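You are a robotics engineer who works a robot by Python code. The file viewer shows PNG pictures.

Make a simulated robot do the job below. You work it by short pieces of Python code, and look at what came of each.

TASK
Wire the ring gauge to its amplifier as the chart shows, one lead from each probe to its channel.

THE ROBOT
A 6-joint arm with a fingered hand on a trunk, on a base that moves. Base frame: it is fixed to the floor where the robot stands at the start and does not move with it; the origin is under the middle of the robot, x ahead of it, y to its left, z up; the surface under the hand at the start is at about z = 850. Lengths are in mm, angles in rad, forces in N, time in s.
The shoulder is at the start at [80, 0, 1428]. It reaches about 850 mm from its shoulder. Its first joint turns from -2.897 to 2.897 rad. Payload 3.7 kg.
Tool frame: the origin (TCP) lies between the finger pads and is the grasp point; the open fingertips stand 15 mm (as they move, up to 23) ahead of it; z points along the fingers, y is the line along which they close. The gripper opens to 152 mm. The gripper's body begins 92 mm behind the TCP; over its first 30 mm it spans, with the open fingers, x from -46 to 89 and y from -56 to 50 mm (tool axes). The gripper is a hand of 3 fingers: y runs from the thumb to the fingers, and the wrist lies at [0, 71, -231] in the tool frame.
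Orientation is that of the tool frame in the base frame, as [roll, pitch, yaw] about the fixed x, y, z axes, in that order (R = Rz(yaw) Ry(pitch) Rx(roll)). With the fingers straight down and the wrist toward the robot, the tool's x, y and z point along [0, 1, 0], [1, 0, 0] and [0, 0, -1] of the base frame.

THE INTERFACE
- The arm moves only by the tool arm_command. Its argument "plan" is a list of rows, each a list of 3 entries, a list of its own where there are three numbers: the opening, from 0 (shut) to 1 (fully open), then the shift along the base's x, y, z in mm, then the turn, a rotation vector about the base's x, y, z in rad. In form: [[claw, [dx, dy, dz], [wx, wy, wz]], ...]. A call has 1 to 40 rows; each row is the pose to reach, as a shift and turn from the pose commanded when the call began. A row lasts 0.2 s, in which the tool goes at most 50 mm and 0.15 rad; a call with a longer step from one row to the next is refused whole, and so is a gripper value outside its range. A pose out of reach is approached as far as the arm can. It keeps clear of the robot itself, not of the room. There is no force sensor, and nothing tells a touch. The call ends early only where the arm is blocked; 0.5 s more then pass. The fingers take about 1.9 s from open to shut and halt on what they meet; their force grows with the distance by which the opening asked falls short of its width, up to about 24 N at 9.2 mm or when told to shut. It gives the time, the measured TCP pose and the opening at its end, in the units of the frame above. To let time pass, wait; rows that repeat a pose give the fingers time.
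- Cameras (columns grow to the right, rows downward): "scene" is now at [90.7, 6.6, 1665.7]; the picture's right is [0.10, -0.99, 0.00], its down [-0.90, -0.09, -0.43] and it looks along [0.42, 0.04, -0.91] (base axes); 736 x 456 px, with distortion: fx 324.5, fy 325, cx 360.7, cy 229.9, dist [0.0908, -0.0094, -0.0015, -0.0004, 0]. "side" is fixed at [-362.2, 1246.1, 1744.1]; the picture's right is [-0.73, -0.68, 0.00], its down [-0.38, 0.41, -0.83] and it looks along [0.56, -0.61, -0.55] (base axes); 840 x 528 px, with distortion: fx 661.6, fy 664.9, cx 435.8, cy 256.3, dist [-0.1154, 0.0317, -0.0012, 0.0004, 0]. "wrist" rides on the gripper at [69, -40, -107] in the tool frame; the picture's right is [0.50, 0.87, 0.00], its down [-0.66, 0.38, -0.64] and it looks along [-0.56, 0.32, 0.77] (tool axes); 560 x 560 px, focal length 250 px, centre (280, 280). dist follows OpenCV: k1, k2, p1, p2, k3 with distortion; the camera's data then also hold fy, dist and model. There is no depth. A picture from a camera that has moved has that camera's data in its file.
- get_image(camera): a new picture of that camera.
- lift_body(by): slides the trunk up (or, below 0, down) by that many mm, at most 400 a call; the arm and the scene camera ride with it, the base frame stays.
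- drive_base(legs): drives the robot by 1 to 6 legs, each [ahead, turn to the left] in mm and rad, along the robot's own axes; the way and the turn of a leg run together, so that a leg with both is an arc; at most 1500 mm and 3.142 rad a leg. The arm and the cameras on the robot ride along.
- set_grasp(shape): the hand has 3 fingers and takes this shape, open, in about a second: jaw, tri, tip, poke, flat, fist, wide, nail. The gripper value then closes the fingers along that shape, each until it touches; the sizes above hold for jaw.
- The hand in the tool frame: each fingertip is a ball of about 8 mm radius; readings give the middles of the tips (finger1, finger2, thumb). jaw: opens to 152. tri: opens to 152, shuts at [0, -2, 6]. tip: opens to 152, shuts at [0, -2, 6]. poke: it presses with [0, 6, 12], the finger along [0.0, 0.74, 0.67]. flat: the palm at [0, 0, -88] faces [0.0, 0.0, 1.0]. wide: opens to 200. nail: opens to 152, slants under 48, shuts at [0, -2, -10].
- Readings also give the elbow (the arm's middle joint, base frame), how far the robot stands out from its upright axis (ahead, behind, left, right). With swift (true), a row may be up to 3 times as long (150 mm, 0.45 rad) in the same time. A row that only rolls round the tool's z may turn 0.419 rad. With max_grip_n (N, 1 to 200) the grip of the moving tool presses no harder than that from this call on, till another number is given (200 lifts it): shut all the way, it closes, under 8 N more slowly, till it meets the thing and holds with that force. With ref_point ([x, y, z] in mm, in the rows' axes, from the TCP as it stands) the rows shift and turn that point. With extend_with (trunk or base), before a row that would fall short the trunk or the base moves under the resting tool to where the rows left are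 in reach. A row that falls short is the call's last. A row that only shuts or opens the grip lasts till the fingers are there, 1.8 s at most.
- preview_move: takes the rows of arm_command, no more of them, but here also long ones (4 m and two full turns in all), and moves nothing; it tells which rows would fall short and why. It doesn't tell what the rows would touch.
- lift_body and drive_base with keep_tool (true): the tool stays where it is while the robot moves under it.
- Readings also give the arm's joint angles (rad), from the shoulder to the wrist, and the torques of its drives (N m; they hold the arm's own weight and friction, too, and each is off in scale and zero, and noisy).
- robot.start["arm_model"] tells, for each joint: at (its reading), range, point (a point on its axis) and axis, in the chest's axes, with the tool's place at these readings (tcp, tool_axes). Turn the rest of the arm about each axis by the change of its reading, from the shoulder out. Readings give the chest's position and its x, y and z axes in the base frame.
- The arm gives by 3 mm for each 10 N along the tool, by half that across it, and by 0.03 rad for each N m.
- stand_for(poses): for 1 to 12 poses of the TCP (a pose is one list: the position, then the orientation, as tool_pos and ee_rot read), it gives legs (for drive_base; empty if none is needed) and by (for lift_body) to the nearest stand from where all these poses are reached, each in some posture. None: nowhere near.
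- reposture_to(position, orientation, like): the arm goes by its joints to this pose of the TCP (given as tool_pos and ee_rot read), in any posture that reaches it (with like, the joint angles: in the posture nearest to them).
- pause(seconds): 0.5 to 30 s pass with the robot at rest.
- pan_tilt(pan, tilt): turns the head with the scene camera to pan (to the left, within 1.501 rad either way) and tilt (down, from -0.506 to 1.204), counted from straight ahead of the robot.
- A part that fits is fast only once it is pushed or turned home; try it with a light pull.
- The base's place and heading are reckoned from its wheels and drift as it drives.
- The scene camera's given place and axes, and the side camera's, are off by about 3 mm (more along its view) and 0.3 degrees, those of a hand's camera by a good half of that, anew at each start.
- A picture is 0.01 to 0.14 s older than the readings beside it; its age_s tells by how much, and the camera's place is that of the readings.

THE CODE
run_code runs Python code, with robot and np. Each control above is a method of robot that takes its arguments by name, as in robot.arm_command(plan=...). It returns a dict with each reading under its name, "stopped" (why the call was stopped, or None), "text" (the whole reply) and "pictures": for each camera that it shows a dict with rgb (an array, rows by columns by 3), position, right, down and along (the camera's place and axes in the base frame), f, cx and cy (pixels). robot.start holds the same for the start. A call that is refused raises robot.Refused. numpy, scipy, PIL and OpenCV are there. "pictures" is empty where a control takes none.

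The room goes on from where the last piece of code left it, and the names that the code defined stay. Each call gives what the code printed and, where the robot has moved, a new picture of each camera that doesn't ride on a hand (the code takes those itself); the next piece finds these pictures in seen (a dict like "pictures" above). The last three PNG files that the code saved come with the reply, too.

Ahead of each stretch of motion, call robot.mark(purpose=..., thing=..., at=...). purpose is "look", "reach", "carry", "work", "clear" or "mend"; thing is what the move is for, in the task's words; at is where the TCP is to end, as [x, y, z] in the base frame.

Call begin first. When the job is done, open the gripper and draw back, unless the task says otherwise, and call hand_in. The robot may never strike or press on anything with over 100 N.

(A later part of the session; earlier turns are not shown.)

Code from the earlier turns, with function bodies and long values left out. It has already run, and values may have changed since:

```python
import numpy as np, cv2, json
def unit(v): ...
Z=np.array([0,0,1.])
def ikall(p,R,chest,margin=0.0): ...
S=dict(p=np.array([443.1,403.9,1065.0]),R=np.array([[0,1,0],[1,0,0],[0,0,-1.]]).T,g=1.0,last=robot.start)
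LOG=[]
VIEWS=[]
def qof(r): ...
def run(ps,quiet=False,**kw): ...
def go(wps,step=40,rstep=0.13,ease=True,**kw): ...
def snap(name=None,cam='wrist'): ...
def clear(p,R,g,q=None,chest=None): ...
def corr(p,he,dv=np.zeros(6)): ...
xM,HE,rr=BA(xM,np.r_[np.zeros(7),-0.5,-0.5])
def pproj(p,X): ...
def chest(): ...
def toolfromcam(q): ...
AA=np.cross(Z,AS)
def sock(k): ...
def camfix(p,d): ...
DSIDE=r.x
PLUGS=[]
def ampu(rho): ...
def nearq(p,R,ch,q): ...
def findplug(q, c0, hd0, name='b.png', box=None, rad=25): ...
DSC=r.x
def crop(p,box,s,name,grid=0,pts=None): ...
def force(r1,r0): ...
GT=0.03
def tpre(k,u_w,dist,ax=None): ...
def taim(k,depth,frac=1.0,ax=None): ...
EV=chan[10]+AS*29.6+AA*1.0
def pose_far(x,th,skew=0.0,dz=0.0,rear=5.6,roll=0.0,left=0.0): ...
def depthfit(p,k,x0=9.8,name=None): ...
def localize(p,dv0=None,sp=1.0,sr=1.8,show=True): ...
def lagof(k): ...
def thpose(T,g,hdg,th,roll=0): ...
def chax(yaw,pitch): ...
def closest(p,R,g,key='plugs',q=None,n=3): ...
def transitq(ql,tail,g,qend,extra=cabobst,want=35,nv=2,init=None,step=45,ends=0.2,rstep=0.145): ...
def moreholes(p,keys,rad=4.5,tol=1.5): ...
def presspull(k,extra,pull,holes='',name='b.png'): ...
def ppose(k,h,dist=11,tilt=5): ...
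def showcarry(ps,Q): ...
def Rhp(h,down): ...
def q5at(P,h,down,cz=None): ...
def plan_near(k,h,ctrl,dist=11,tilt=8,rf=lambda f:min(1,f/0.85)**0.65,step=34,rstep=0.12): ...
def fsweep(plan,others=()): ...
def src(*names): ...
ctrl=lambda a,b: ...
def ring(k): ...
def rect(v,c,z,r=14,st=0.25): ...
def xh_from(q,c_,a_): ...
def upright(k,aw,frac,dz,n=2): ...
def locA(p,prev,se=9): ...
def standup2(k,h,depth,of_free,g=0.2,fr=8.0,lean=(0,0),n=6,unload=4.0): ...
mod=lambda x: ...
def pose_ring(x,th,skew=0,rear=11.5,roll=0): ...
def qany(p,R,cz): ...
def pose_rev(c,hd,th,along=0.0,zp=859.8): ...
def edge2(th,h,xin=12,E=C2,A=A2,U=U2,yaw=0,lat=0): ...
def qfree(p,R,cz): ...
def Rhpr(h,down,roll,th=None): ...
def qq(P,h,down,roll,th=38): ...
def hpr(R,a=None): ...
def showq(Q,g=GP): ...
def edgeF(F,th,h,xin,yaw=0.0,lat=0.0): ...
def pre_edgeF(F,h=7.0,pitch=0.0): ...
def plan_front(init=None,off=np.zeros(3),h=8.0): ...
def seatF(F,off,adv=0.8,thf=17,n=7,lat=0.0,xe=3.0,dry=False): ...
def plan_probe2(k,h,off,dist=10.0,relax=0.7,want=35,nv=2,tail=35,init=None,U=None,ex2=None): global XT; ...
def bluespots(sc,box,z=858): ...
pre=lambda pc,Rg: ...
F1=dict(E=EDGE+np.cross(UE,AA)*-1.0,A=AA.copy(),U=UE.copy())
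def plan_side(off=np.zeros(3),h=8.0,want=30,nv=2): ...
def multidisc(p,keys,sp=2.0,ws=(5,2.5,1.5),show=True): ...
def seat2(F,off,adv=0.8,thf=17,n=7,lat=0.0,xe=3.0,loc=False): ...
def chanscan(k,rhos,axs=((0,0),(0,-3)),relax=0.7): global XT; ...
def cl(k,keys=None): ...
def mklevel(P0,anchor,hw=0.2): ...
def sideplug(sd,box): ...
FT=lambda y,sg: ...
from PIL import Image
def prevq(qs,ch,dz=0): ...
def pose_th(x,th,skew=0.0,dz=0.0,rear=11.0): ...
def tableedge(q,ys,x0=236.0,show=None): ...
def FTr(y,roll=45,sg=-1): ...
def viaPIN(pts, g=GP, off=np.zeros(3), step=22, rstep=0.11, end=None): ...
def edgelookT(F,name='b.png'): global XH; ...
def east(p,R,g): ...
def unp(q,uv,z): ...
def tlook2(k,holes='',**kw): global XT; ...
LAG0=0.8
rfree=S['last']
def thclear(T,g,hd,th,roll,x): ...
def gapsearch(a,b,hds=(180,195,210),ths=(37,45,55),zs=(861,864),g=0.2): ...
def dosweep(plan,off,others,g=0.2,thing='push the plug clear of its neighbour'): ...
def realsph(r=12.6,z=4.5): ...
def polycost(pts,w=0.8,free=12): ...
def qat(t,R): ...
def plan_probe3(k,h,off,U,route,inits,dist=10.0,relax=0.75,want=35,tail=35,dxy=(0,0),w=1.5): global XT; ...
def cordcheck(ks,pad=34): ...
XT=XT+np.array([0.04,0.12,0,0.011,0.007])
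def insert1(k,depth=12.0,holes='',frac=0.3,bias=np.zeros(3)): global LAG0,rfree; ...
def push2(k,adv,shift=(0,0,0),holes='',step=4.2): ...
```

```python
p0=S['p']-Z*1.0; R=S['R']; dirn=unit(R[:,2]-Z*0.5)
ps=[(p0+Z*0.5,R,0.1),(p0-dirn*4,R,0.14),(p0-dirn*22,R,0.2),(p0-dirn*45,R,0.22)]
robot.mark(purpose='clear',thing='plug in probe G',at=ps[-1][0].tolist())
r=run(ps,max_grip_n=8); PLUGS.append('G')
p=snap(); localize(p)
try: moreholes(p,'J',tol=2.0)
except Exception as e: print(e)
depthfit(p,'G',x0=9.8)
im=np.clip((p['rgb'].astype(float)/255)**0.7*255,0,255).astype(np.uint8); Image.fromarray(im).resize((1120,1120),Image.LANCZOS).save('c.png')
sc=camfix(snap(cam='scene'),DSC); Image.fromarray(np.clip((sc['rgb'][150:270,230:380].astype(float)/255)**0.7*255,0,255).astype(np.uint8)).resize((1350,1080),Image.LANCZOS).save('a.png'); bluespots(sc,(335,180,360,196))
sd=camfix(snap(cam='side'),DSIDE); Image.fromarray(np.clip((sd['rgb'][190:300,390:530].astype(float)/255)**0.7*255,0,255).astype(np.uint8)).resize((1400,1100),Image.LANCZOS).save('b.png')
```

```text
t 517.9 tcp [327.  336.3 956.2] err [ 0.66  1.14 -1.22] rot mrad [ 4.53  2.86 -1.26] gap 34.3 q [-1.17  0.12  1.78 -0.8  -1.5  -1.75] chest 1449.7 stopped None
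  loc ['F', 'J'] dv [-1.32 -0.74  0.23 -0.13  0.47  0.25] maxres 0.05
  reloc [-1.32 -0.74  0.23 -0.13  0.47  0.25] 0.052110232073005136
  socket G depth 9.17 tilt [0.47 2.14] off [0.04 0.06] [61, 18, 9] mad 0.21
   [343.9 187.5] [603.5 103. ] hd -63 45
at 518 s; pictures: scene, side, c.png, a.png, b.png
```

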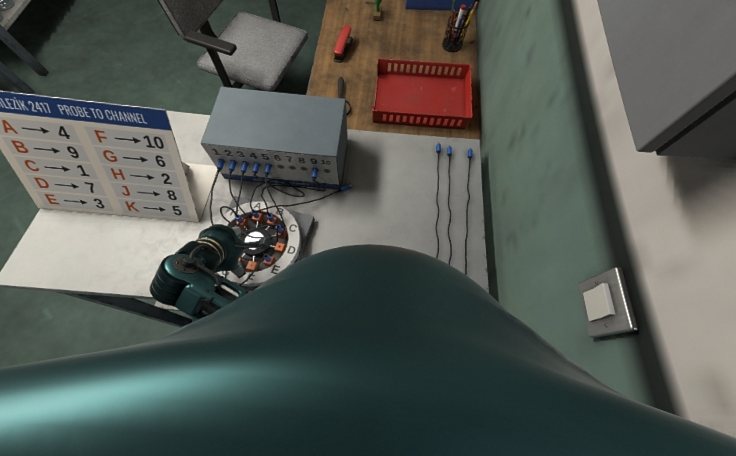

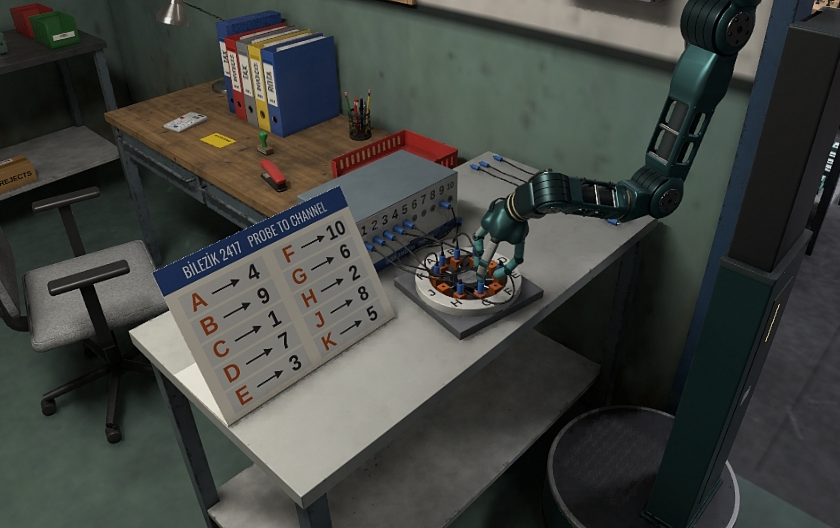

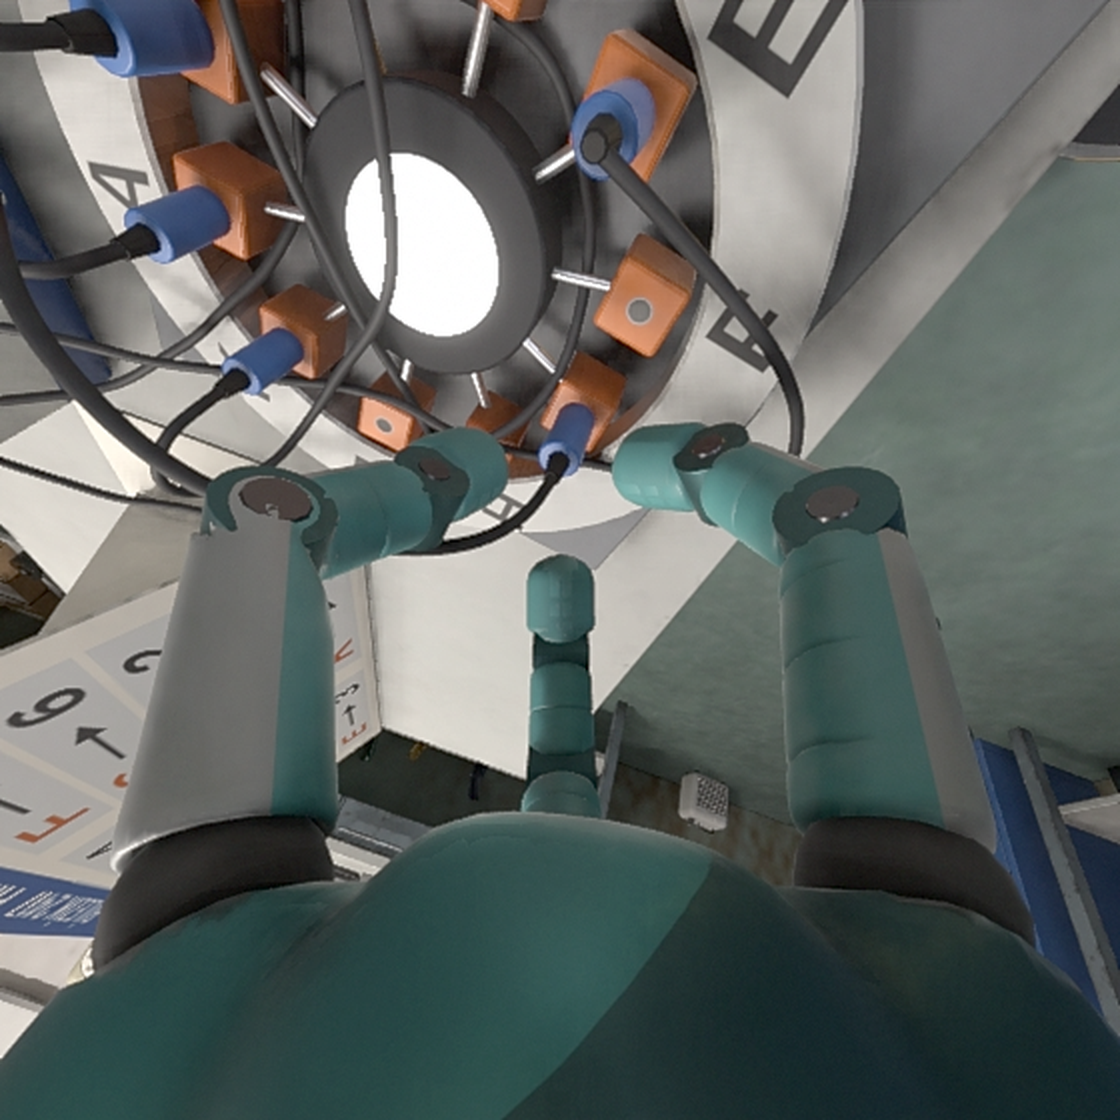

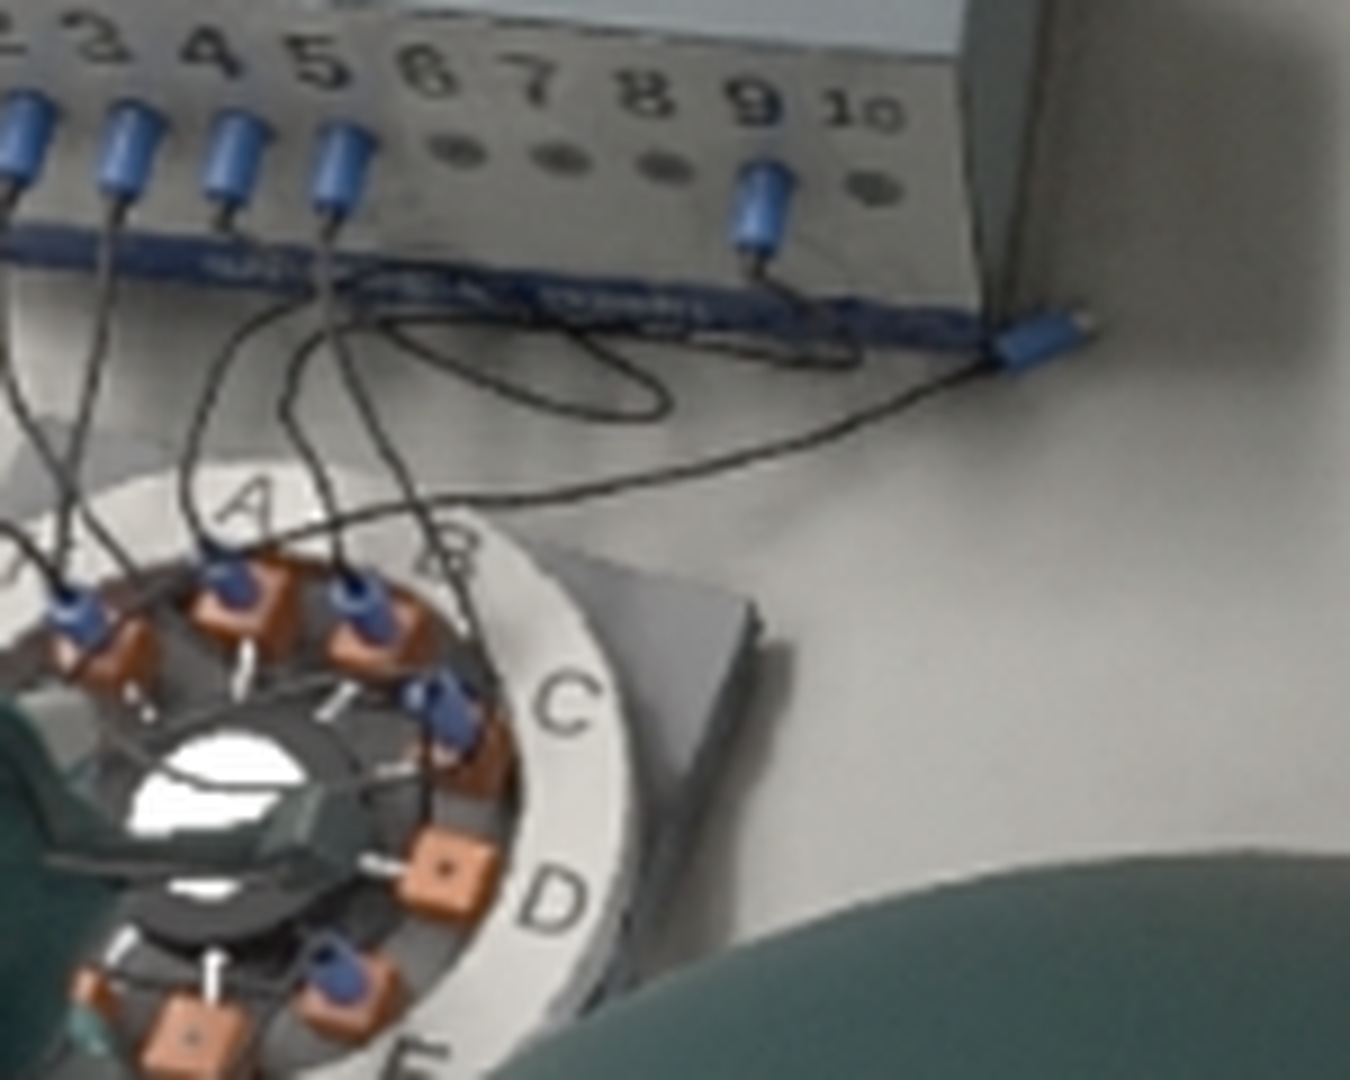

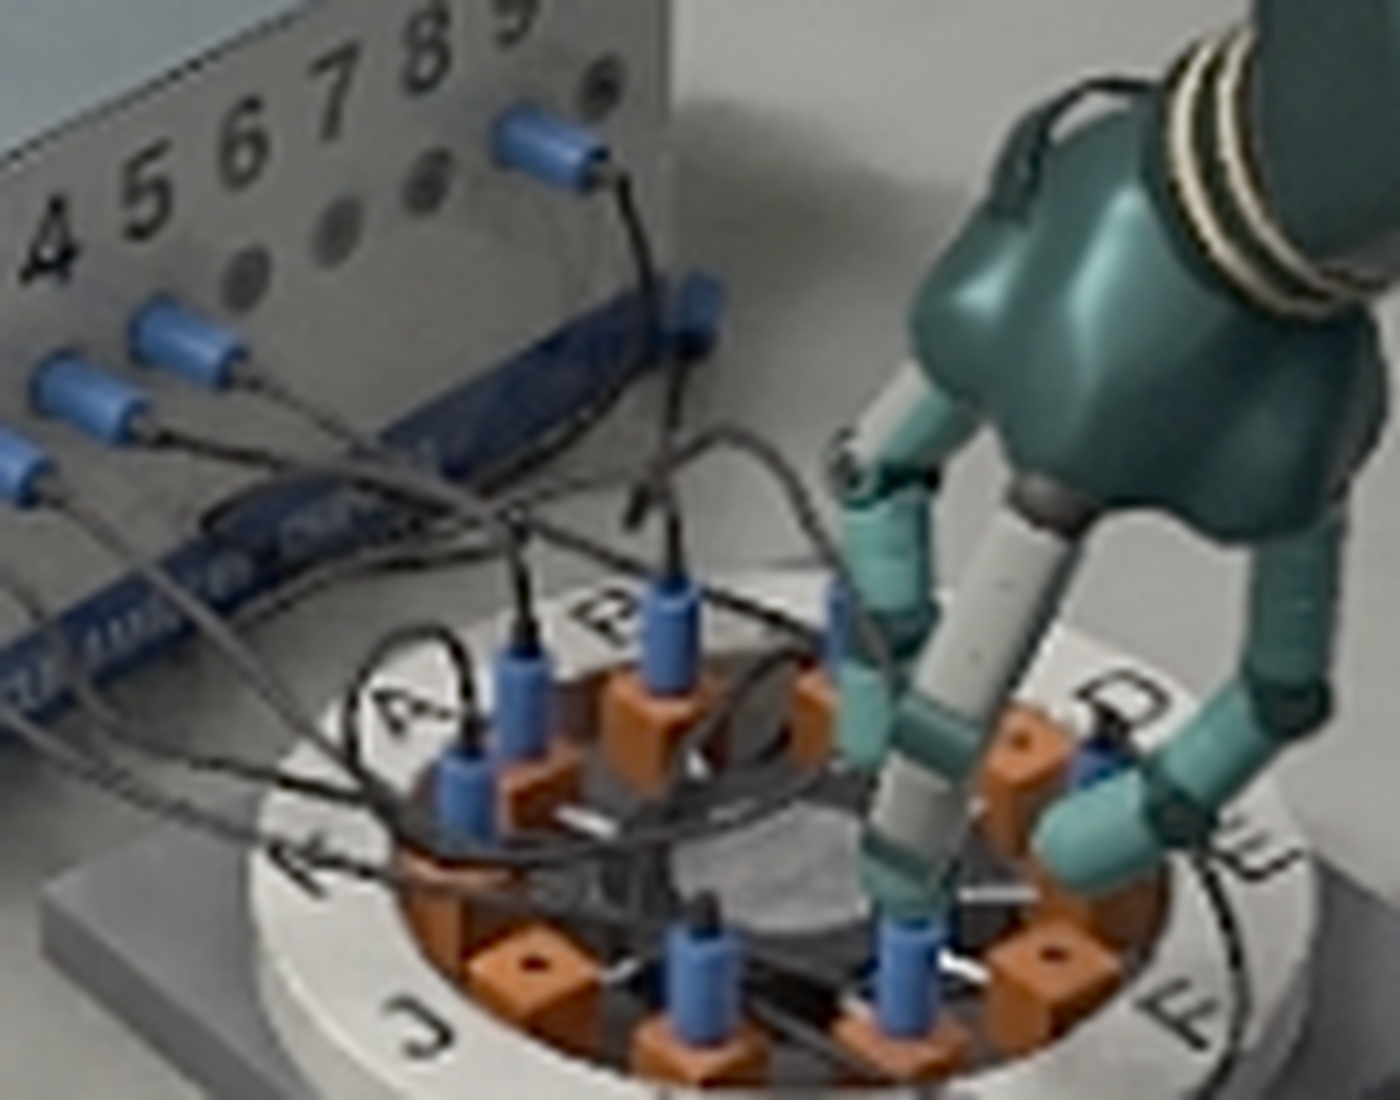

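```python
XF=np.r_[603.0,102.5,np.radians(297)]
XK=XT.copy(); XT=np.array([-0.3,-0.5,10,0.24,0.14])
for cz in (1250,1300,1350,1400,1449):
    ch=np.r_[0,0,cz]; P=[thpose(np.array([588,128,860.5]),0.32,0,37,0)[:2],pose_far(np.r_[615,45,0.],37,0,0,10.5),edgeF(F1,38,16,12),edgeF(F1,17,-1.8,12),tpre(6,ampu(-20),-9,chax(0,3)),tpre(6,ampu(-20),9,chax(0,3))]
    print(cz); 
    for p_,R_ in P: print('   ',[np.round(q,2).tolist() for q in ikall(p_,R_,ch)][:2])
XT=XK
print([ (r_['clock'],r_['chest position'][2]) for r_ in LOG[-75:-40:3]])
```

```text
1250
    [[-0.1, 0.25, 1.92, 0.54, -1.58, 1.03]]
    [[0.04, 0.28, 1.83, 0.61, -1.6, 0.9]]
    [[0.18, 0.4, 1.93, 1.32, -1.48, 1.36]]
    [[0.02, 0.15, 2.04, 1.15, -1.03, 1.09]]
    [[-0.71, 0.36, 1.85, -0.14, -1.43, 1.17]]
    [[-0.74, 0.32, 1.91, -0.16, -1.46, 1.19]]
1300
    [[-0.1, 0.19, 1.79, 0.54, -1.42, 0.94]]
    [[0.04, 0.24, 1.7, 0.62, -1.46, 0.8]]
    [[0.18, 0.33, 1.83, 1.33, -1.44, 1.19]]
    [[0.02, 0.1, 1.91, 1.26, -0.96, 0.88]]
    [[-0.71, 0.3, 1.73, -0.14, -1.26, 1.19]]
    [[-0.74, 0.26, 1.79, -0.16, -1.29, 1.22]]
1350
    [[-0.1, 0.17, 1.63, 0.56, -1.27, 0.84]]
    [[0.04, 0.22, 1.54, 0.64, -1.31, 0.69]]
    [[0.18, 0.27, 1.71, 1.36, -1.4, 1.02]]
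    [[0.02, 0.07, 1.76, 1.39, -0.92, 0.66], [0.02, 0.07, 1.76, -1.75, 0.92, -2.49]]
    [[-0.71, 0.26, 1.59, -0.15, -1.08, 1.22]]
    [[-0.74, 0.22, 1.65, -0.18, -1.11, 1.25]]
1400
    [[-0.1, 0.17, 1.44, 0.61, -1.11, 0.73]]
    [[0.04, 0.22, 1.34, 0.68, -1.16, 0.57]]
    [[0.18, 0.25, 1.56, 1.39, -1.36, 0.84]]
    [[0.02, 0.06, 1.57, 1.54, -0.9, 0.42], [0.02, 0.06, 1.57, -1.6, 0.9, -2.72]]
    [[-0.71, 0.25, 1.41, -0.17, -0.9, 1.26]]
    [[-0.74, 0.21, 1.48, -0.2, -0.93, 1.29]]
1449
    [[-0.1, 0.2, 1.21, 0.68, -0.95, 0.59], [-0.1, 0.2, 1.21, -2.46, 0.95, -2.55]]
    [[0.04, 0.27, 1.08, 0.75, -1.0, 0.41]]
    [[0.18, 0.24, 1.38, 1.44, -1.34, 0.65]]
    [[0.02, 0.09, 1.35, 1.7, -0.91, 0.17], [0.02, 0.09, 1.35, -1.44, 0.91, -2.97]]
    [[-0.71, 0.28, 1.19, -0.21, -0.71, 1.31]]
    [[-0.74, 0.23, 1.27, -0.23, -0.74, 1.35]]
[(369.6, 1414.3), (379.1, 1414.4), (383.8, 1414.2), (390.5, 1415.4), (394.2, 1414.6), (404.3, 1321.9), (409.3, 1322.4), (415.2, 1323.1), (418.1, 1323.2), (424.3, 1262.7), (431.7, 1398.1), (438.5, 1397.5)]
at 518 s; pictures: none, as the robot has not moved
```

```python
p1,R1,g1=thpose(np.array([578,124,888.]),0.32,-3,37,0); q1=[q for q in ikall(p1,R1,chest()) if q[4]<0][0]; print(q1,{k:round(v,1) for k,v in clear(p1,R1,g1,q1,chest()).items() if v<60})
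for T in ((586,128,861),(587,110,861),(587,60,861)):
    p_,R_,_=thpose(np.array(T,float),0.32,-3,37,0); print(T,{k:round(v,1) for k,v in clear(p_,R_,0.32).items() if v<60},closest(p_,R_,0.32,n=3))
ql=[nearq(S['p']+[-14,-12,32],S['R'],chest(),qof(S['last']))]
ps,Q=transitq(ql,[(p1+[-24,-12,16],R1),(p1,R1)],0.32,q1,nv=3)
```

```text
[-0.12  0.13  1.41  0.6  -1.01  0.75] {'table': np.float64(27.2), 'amp': np.float64(11.0), 'gauge': np.float64(55.4), 'plugs': np.float64(42.8)}
(586, 128, 861) {'table': np.float64(0.2), 'amp': np.float64(3.0), 'gauge': np.float64(45.3), 'plugs': np.float64(30.5)} ([(22, [530.0, 176.0, 981.0], 30.5), (23, [511.0, 157.0, 980.0], 54.4), (16, [525.0, 141.0, 900.0], 55.0)], array([-0.13,  0.18,  1.24,  0.64, -0.91,  0.67]))
(587, 110, 861) {'table': np.float64(0.2), 'amp': np.float64(4.1), 'gauge': np.float64(57.8), 'plugs': np.float64(33.4)} ([(22, [531.0, 158.0, 981.0], 33.4), (23, [512.0, 139.0, 980.0], 60.6), (16, [526.0, 123.0, 900.0], 65.1)], array([-0.08,  0.18,  1.24,  0.67, -0.94,  0.62]))
(587, 60, 861) {'table': np.float64(0.2), 'amp': np.float64(43.0)} ([(22, [531.0, 108.0, 981.0], 64.8), (23, [512.0, 89.0, 980.0], 94.3), (15, [544.0, 80.0, 881.0], 101.7)], array([ 0.07,  0.17,  1.24,  0.72, -1.03,  0.49]))
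rows 30 min clearance {'table': (27, 29), 'amp': (11, 29), 'gauge': (55, 29), 'plugs': (42, 0), 'cab': (8, 0)}
  path (317, 330, 978) (316, 299, 1005) (335, 281, 1016) (361, 261, 1024) (394, 238, 1026) (420, 216, 1022) (440, 194, 1016) (456, 172, 1009) (468, 149, 1002) (483, 130, 991) (496, 115, 978) (507, 103, 964) (518, 95, 950) (536, 89, 938) (569, 83, 912)
  q range [-1.19 -0.03  1.41 -0.84 -1.88 -1.81] [-0.1   0.13  2.11  0.6  -1.01  0.77]
   every row is in reach
at 518 s; pictures: scene, side
```

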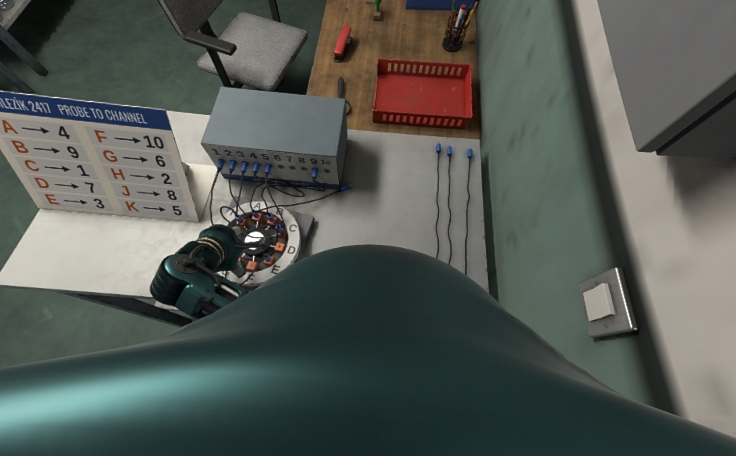

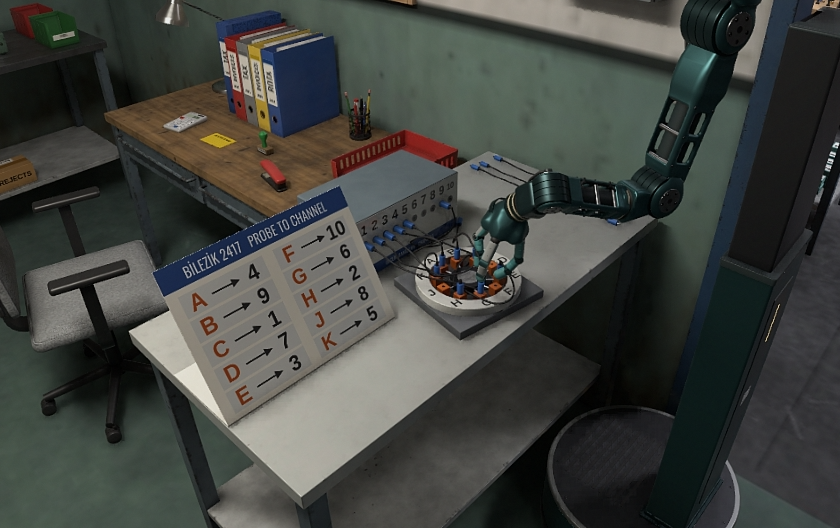

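```python
robot.mark(purpose='reach',thing='far plug of the lead from probe G',at=p1.tolist())
r=run(ps)
p=snap(); q=localize(p); print(toolfromcam(q)[0]-S['p'],toolfromcam(corr(p,HE))[0]-S['p'])
q2=dict(q); q2['rgb']=np.clip((p['rgb'].astype(float)/255)**0.6*255,0,255).astype(np.uint8); C=np.r_[EV[:2],850.2]
crop(q2,(150,150,350,350),5,'a.png',20,pproj(q,[C+Z*t for t in np.arange(0,100,5)]+[C+AA*t for t in np.arange(0,80,5)]))
XF=findplug(q,XF[:2],XF[2],name='b.png',rad=10)
Image.fromarray(q2['rgb']).resize((1120,1120),Image.LANCZOS).save('c.png')
```

```text
t 524.4 tcp [583.7  95.5 904.3] err [ 0.8   1.95 -0.61] rot mrad [-0.91  0.21 -4.83] gap 47.8 q [-0.13  0.13  1.4   0.59 -1.    0.76] chest 1448.1 stopped None
  loc [10] dv [-0.77 -0.55 -0.82 -0.04  0.33 -0.19] maxres 0.01
[ 0.31  0.61 -2.02] [ 1.12  1.18 -1.19]
  plug [605.8  100.76] hd 303.6 (52, 0) 0.178 | free fit [603.7  102.35 860.92] [305.49  -7.33] sd z 1.3
at 524 s; pictures: scene, side, a.png, b.png, c.png
```

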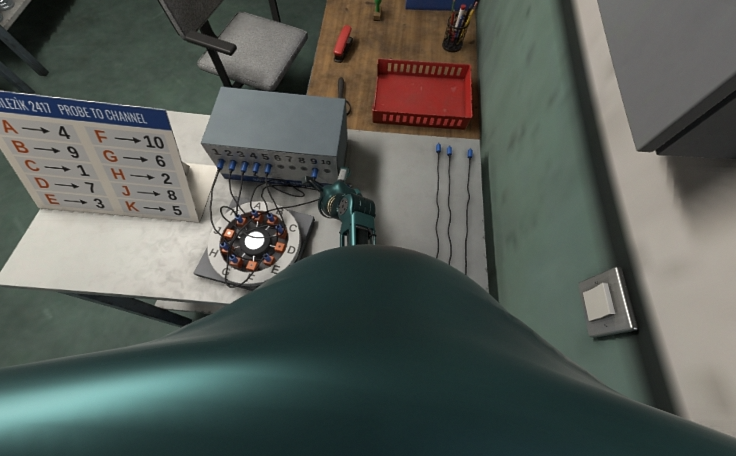

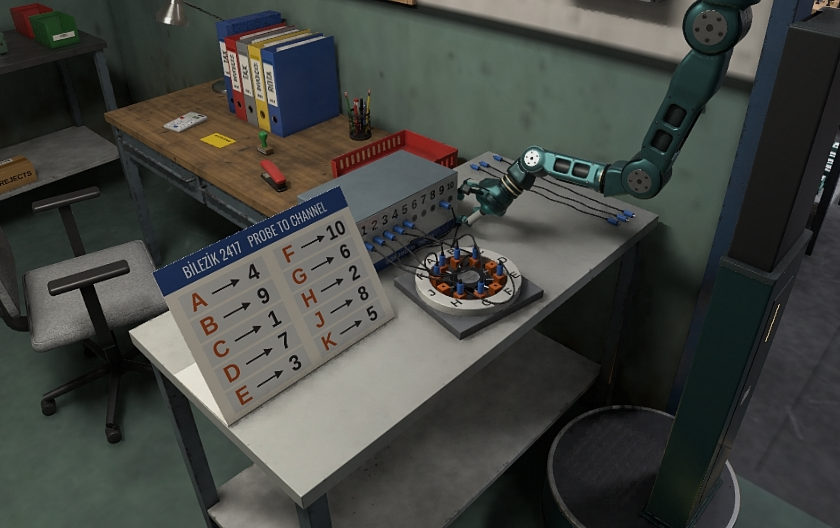

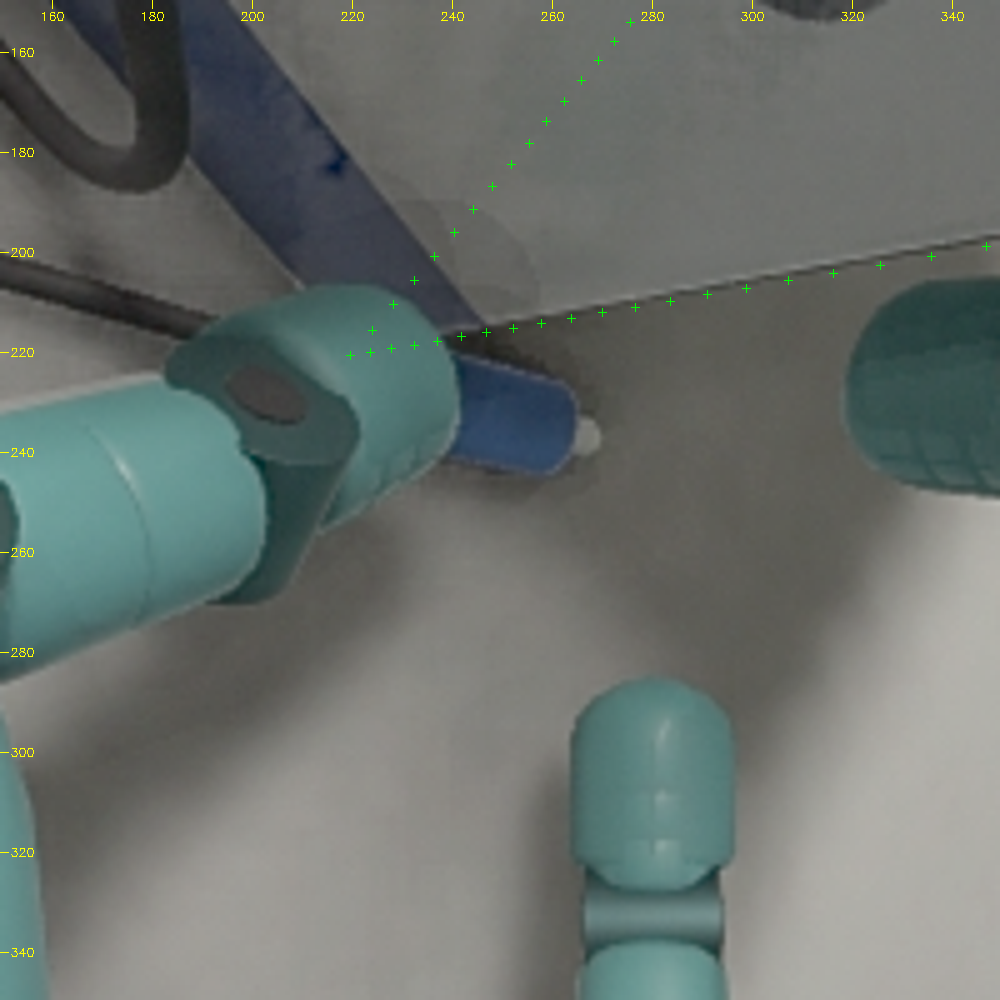

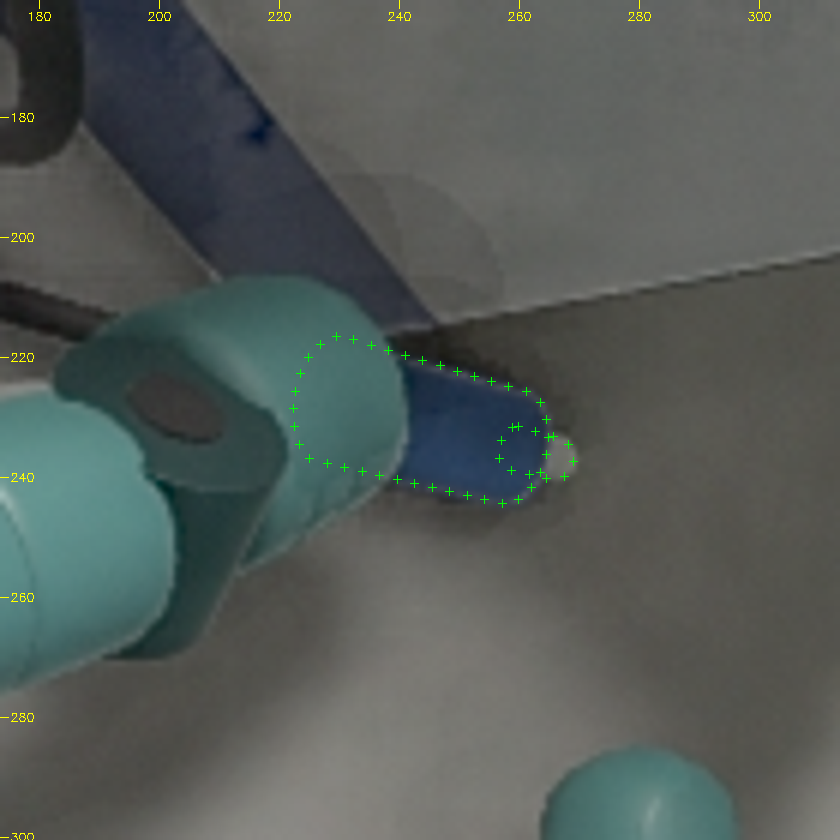

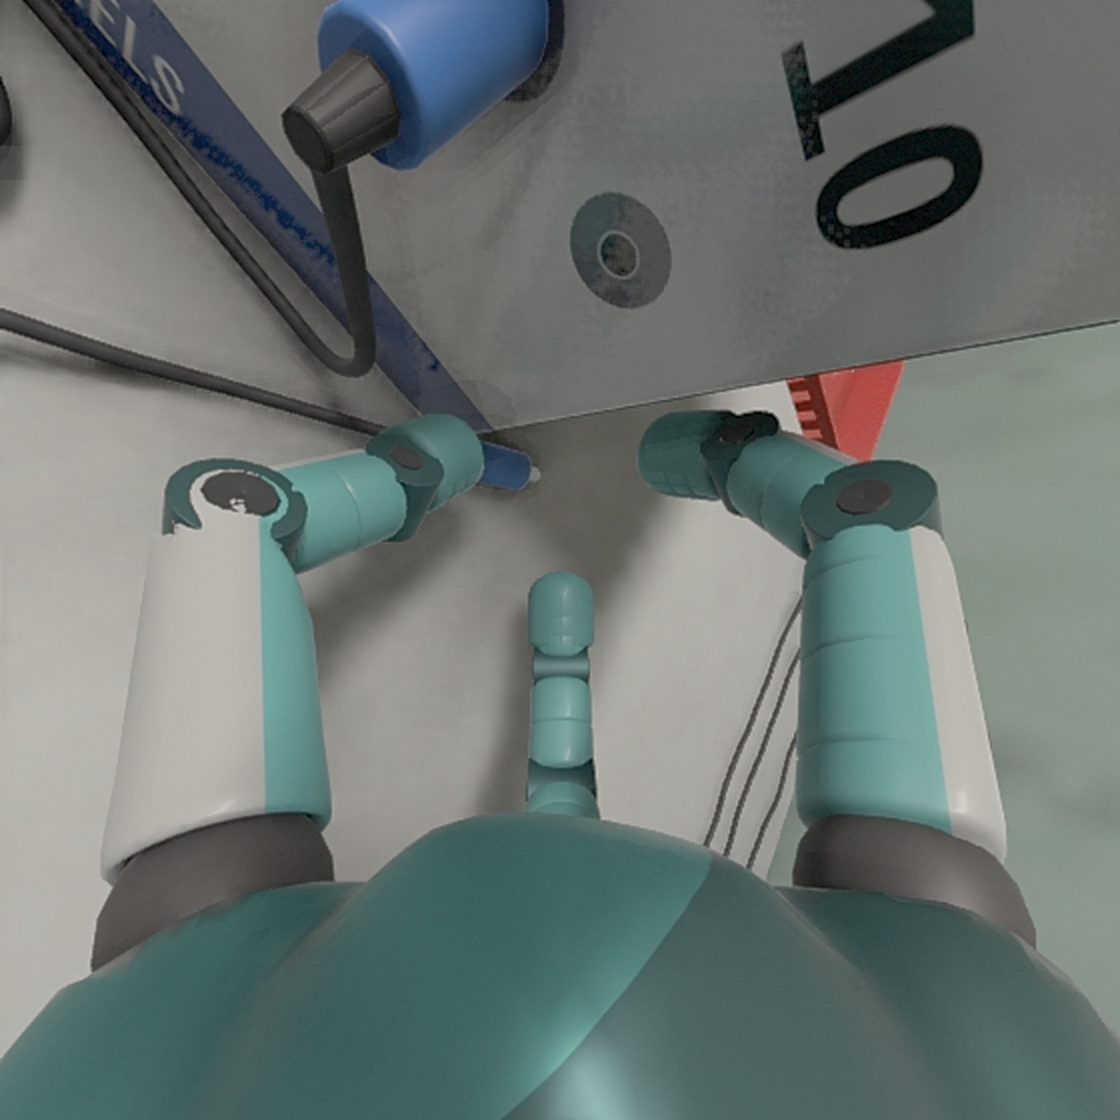

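```python
off=np.array([0.5,1.0,-1.2])
ps=dosweep([((584,130,874),-3,37),((587.5,131,864.5),-3,37),((587.8,122,863.3),-3,37),((587.5,112,862.5),-3,37),((587.5,102,862),-3,37),((588,94,861.5),-3,37)],off,(XF,),g=0.32,thing='push the far plug out from the amplifier corner')
r=run(ps)
p=snap(); q=corr(p,HE); XF=findplug(q,np.array([610,80.]),np.radians(340),name='b.png',rad=25); print(toolfromcam(q)[0]-S['p'])
Image.fromarray(np.clip((p['rgb'].astype(float)/255)**0.7*255,0,255).astype(np.uint8)).resize((1120,1120),Image.LANCZOS).save('c.png')
```

```text
(584, 130, 874) [np.float64(10.9)] 13.2 [ 0.61 -0.95  0.72]
(587.5, 131, 864.5) [np.float64(5.2)] 3.7 [ 0.63 -0.92  0.69]
(587.8, 122, 863.3) [np.float64(-2.1)] 2.5 [ 0.64 -0.93  0.66]
(587.5, 112, 862.5) [np.float64(-2.4)] 1.7 [ 0.66 -0.94  0.64]
(587.5, 102, 862) [np.float64(-0.9)] 1.2 [ 0.67 -0.96  0.61]
(588, 94, 861.5) [np.float64(2.8)] 0.7 [ 0.68 -0.97  0.58]
t 526.0 tcp [594.3  63.7 879. ] err [ 1.9   1.15 -0.61] rot mrad [-1.67  2.2  -4.13] gap 48.3 q [-0.03  0.18  1.25  0.68 -0.97  0.59] chest 1449.0 stopped None
  plug [598.1   58.02] hd 281.6 (91, 10) 0.293 | free fit [596.54  60.32 859.44] [272.88  20.21] sd z 0.4
[ 0.81 -0.54 -1.22]
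at 526 s; pictures: scene, side, b.png, c.png
```

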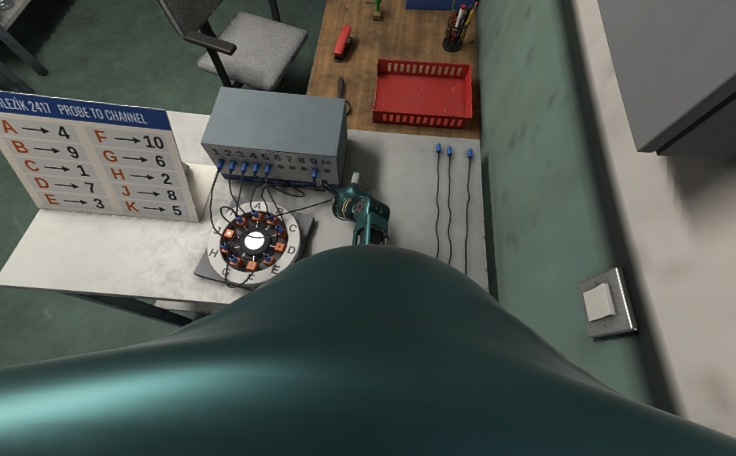

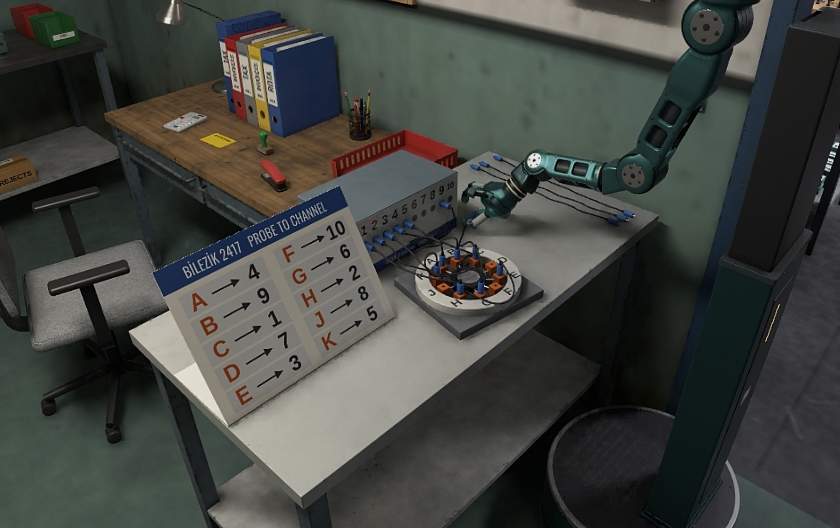

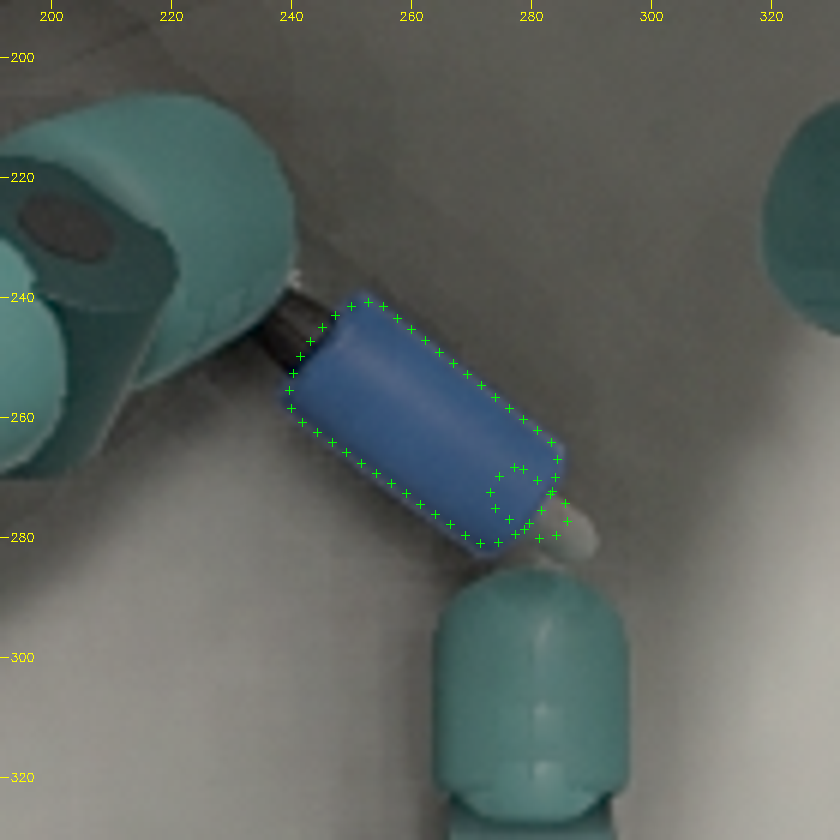

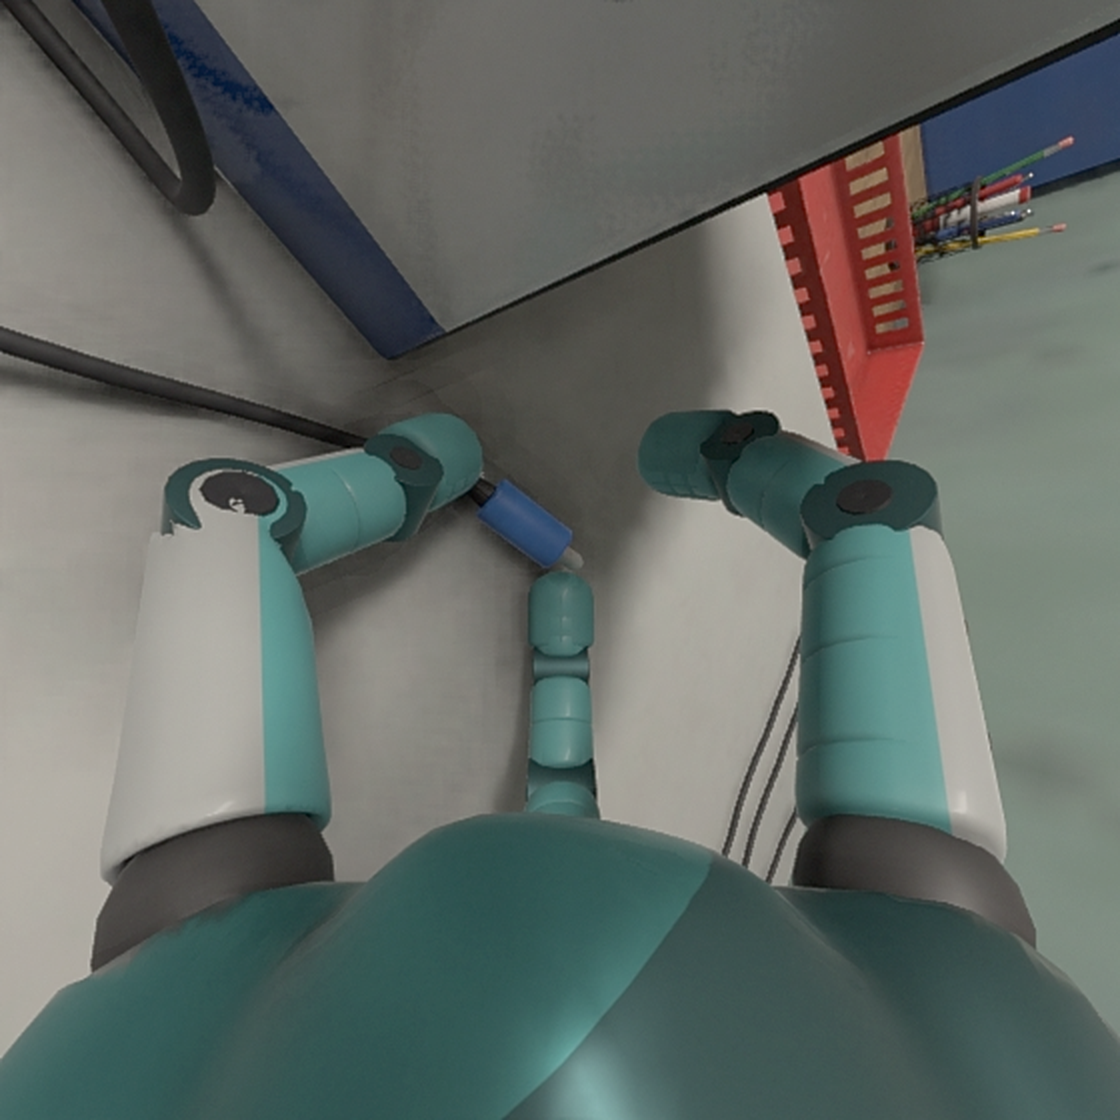

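```python
off=np.array([0.8,0.3,-1.2])
ps=dosweep([((581,92,861.8),-4,37),((569,89,862),-6,37),((556,86,862),-8,37),((544,83,862),-10,37),((537,81,862.5),-11,37),((535,83,870),-12,37)],off,(),g=0.32,thing='turn the far plug clear of the amplifier')
r=run(ps)
p=snap(); q=corr(p,HE); XF=findplug(q,np.array([558,58.]),np.radians(325),name='b.png',rad=25); print(toolfromcam(q)[0]-S['p'])
Image.fromarray(np.clip((p['rgb'].astype(float)/255)**0.7*255,0,255).astype(np.uint8)).resize((1120,1120),Image.LANCZOS).save('c.png')
```

```text
(581, 92, 861.8) [] 1.0 [ 0.67 -0.97  0.61]
(569, 89, 862) [] 1.2 [ 0.64 -0.95  0.66]
(556, 86, 862) [] 1.2 [ 0.62 -0.93  0.72]
(544, 83, 862) [] 1.2 [ 0.59 -0.91  0.77]
(537, 81, 862.5) [] 1.7 [ 0.57 -0.9   0.8 ]
(535, 83, 870) [] 9.2 [ 0.54 -0.91  0.86]
t 528.1 tcp [535.9  52.3 887.6] err [ 1.63  0.44 -0.51] rot mrad [-0.26  0.73 -5.06] gap 48.5 q [-0.1  -0.02  1.53  0.54 -0.91  0.87] chest 1449.0 stopped None
  plug [568.13  47.64] hd 274.1 (85, 33) 0.173 | free fit [569.68  45.77 854.48] [273.69   0.46] sd z 0.6
[ 1.99  0.91 -1.18]
at 528 s; pictures: scene, side, b.png, c.png
```

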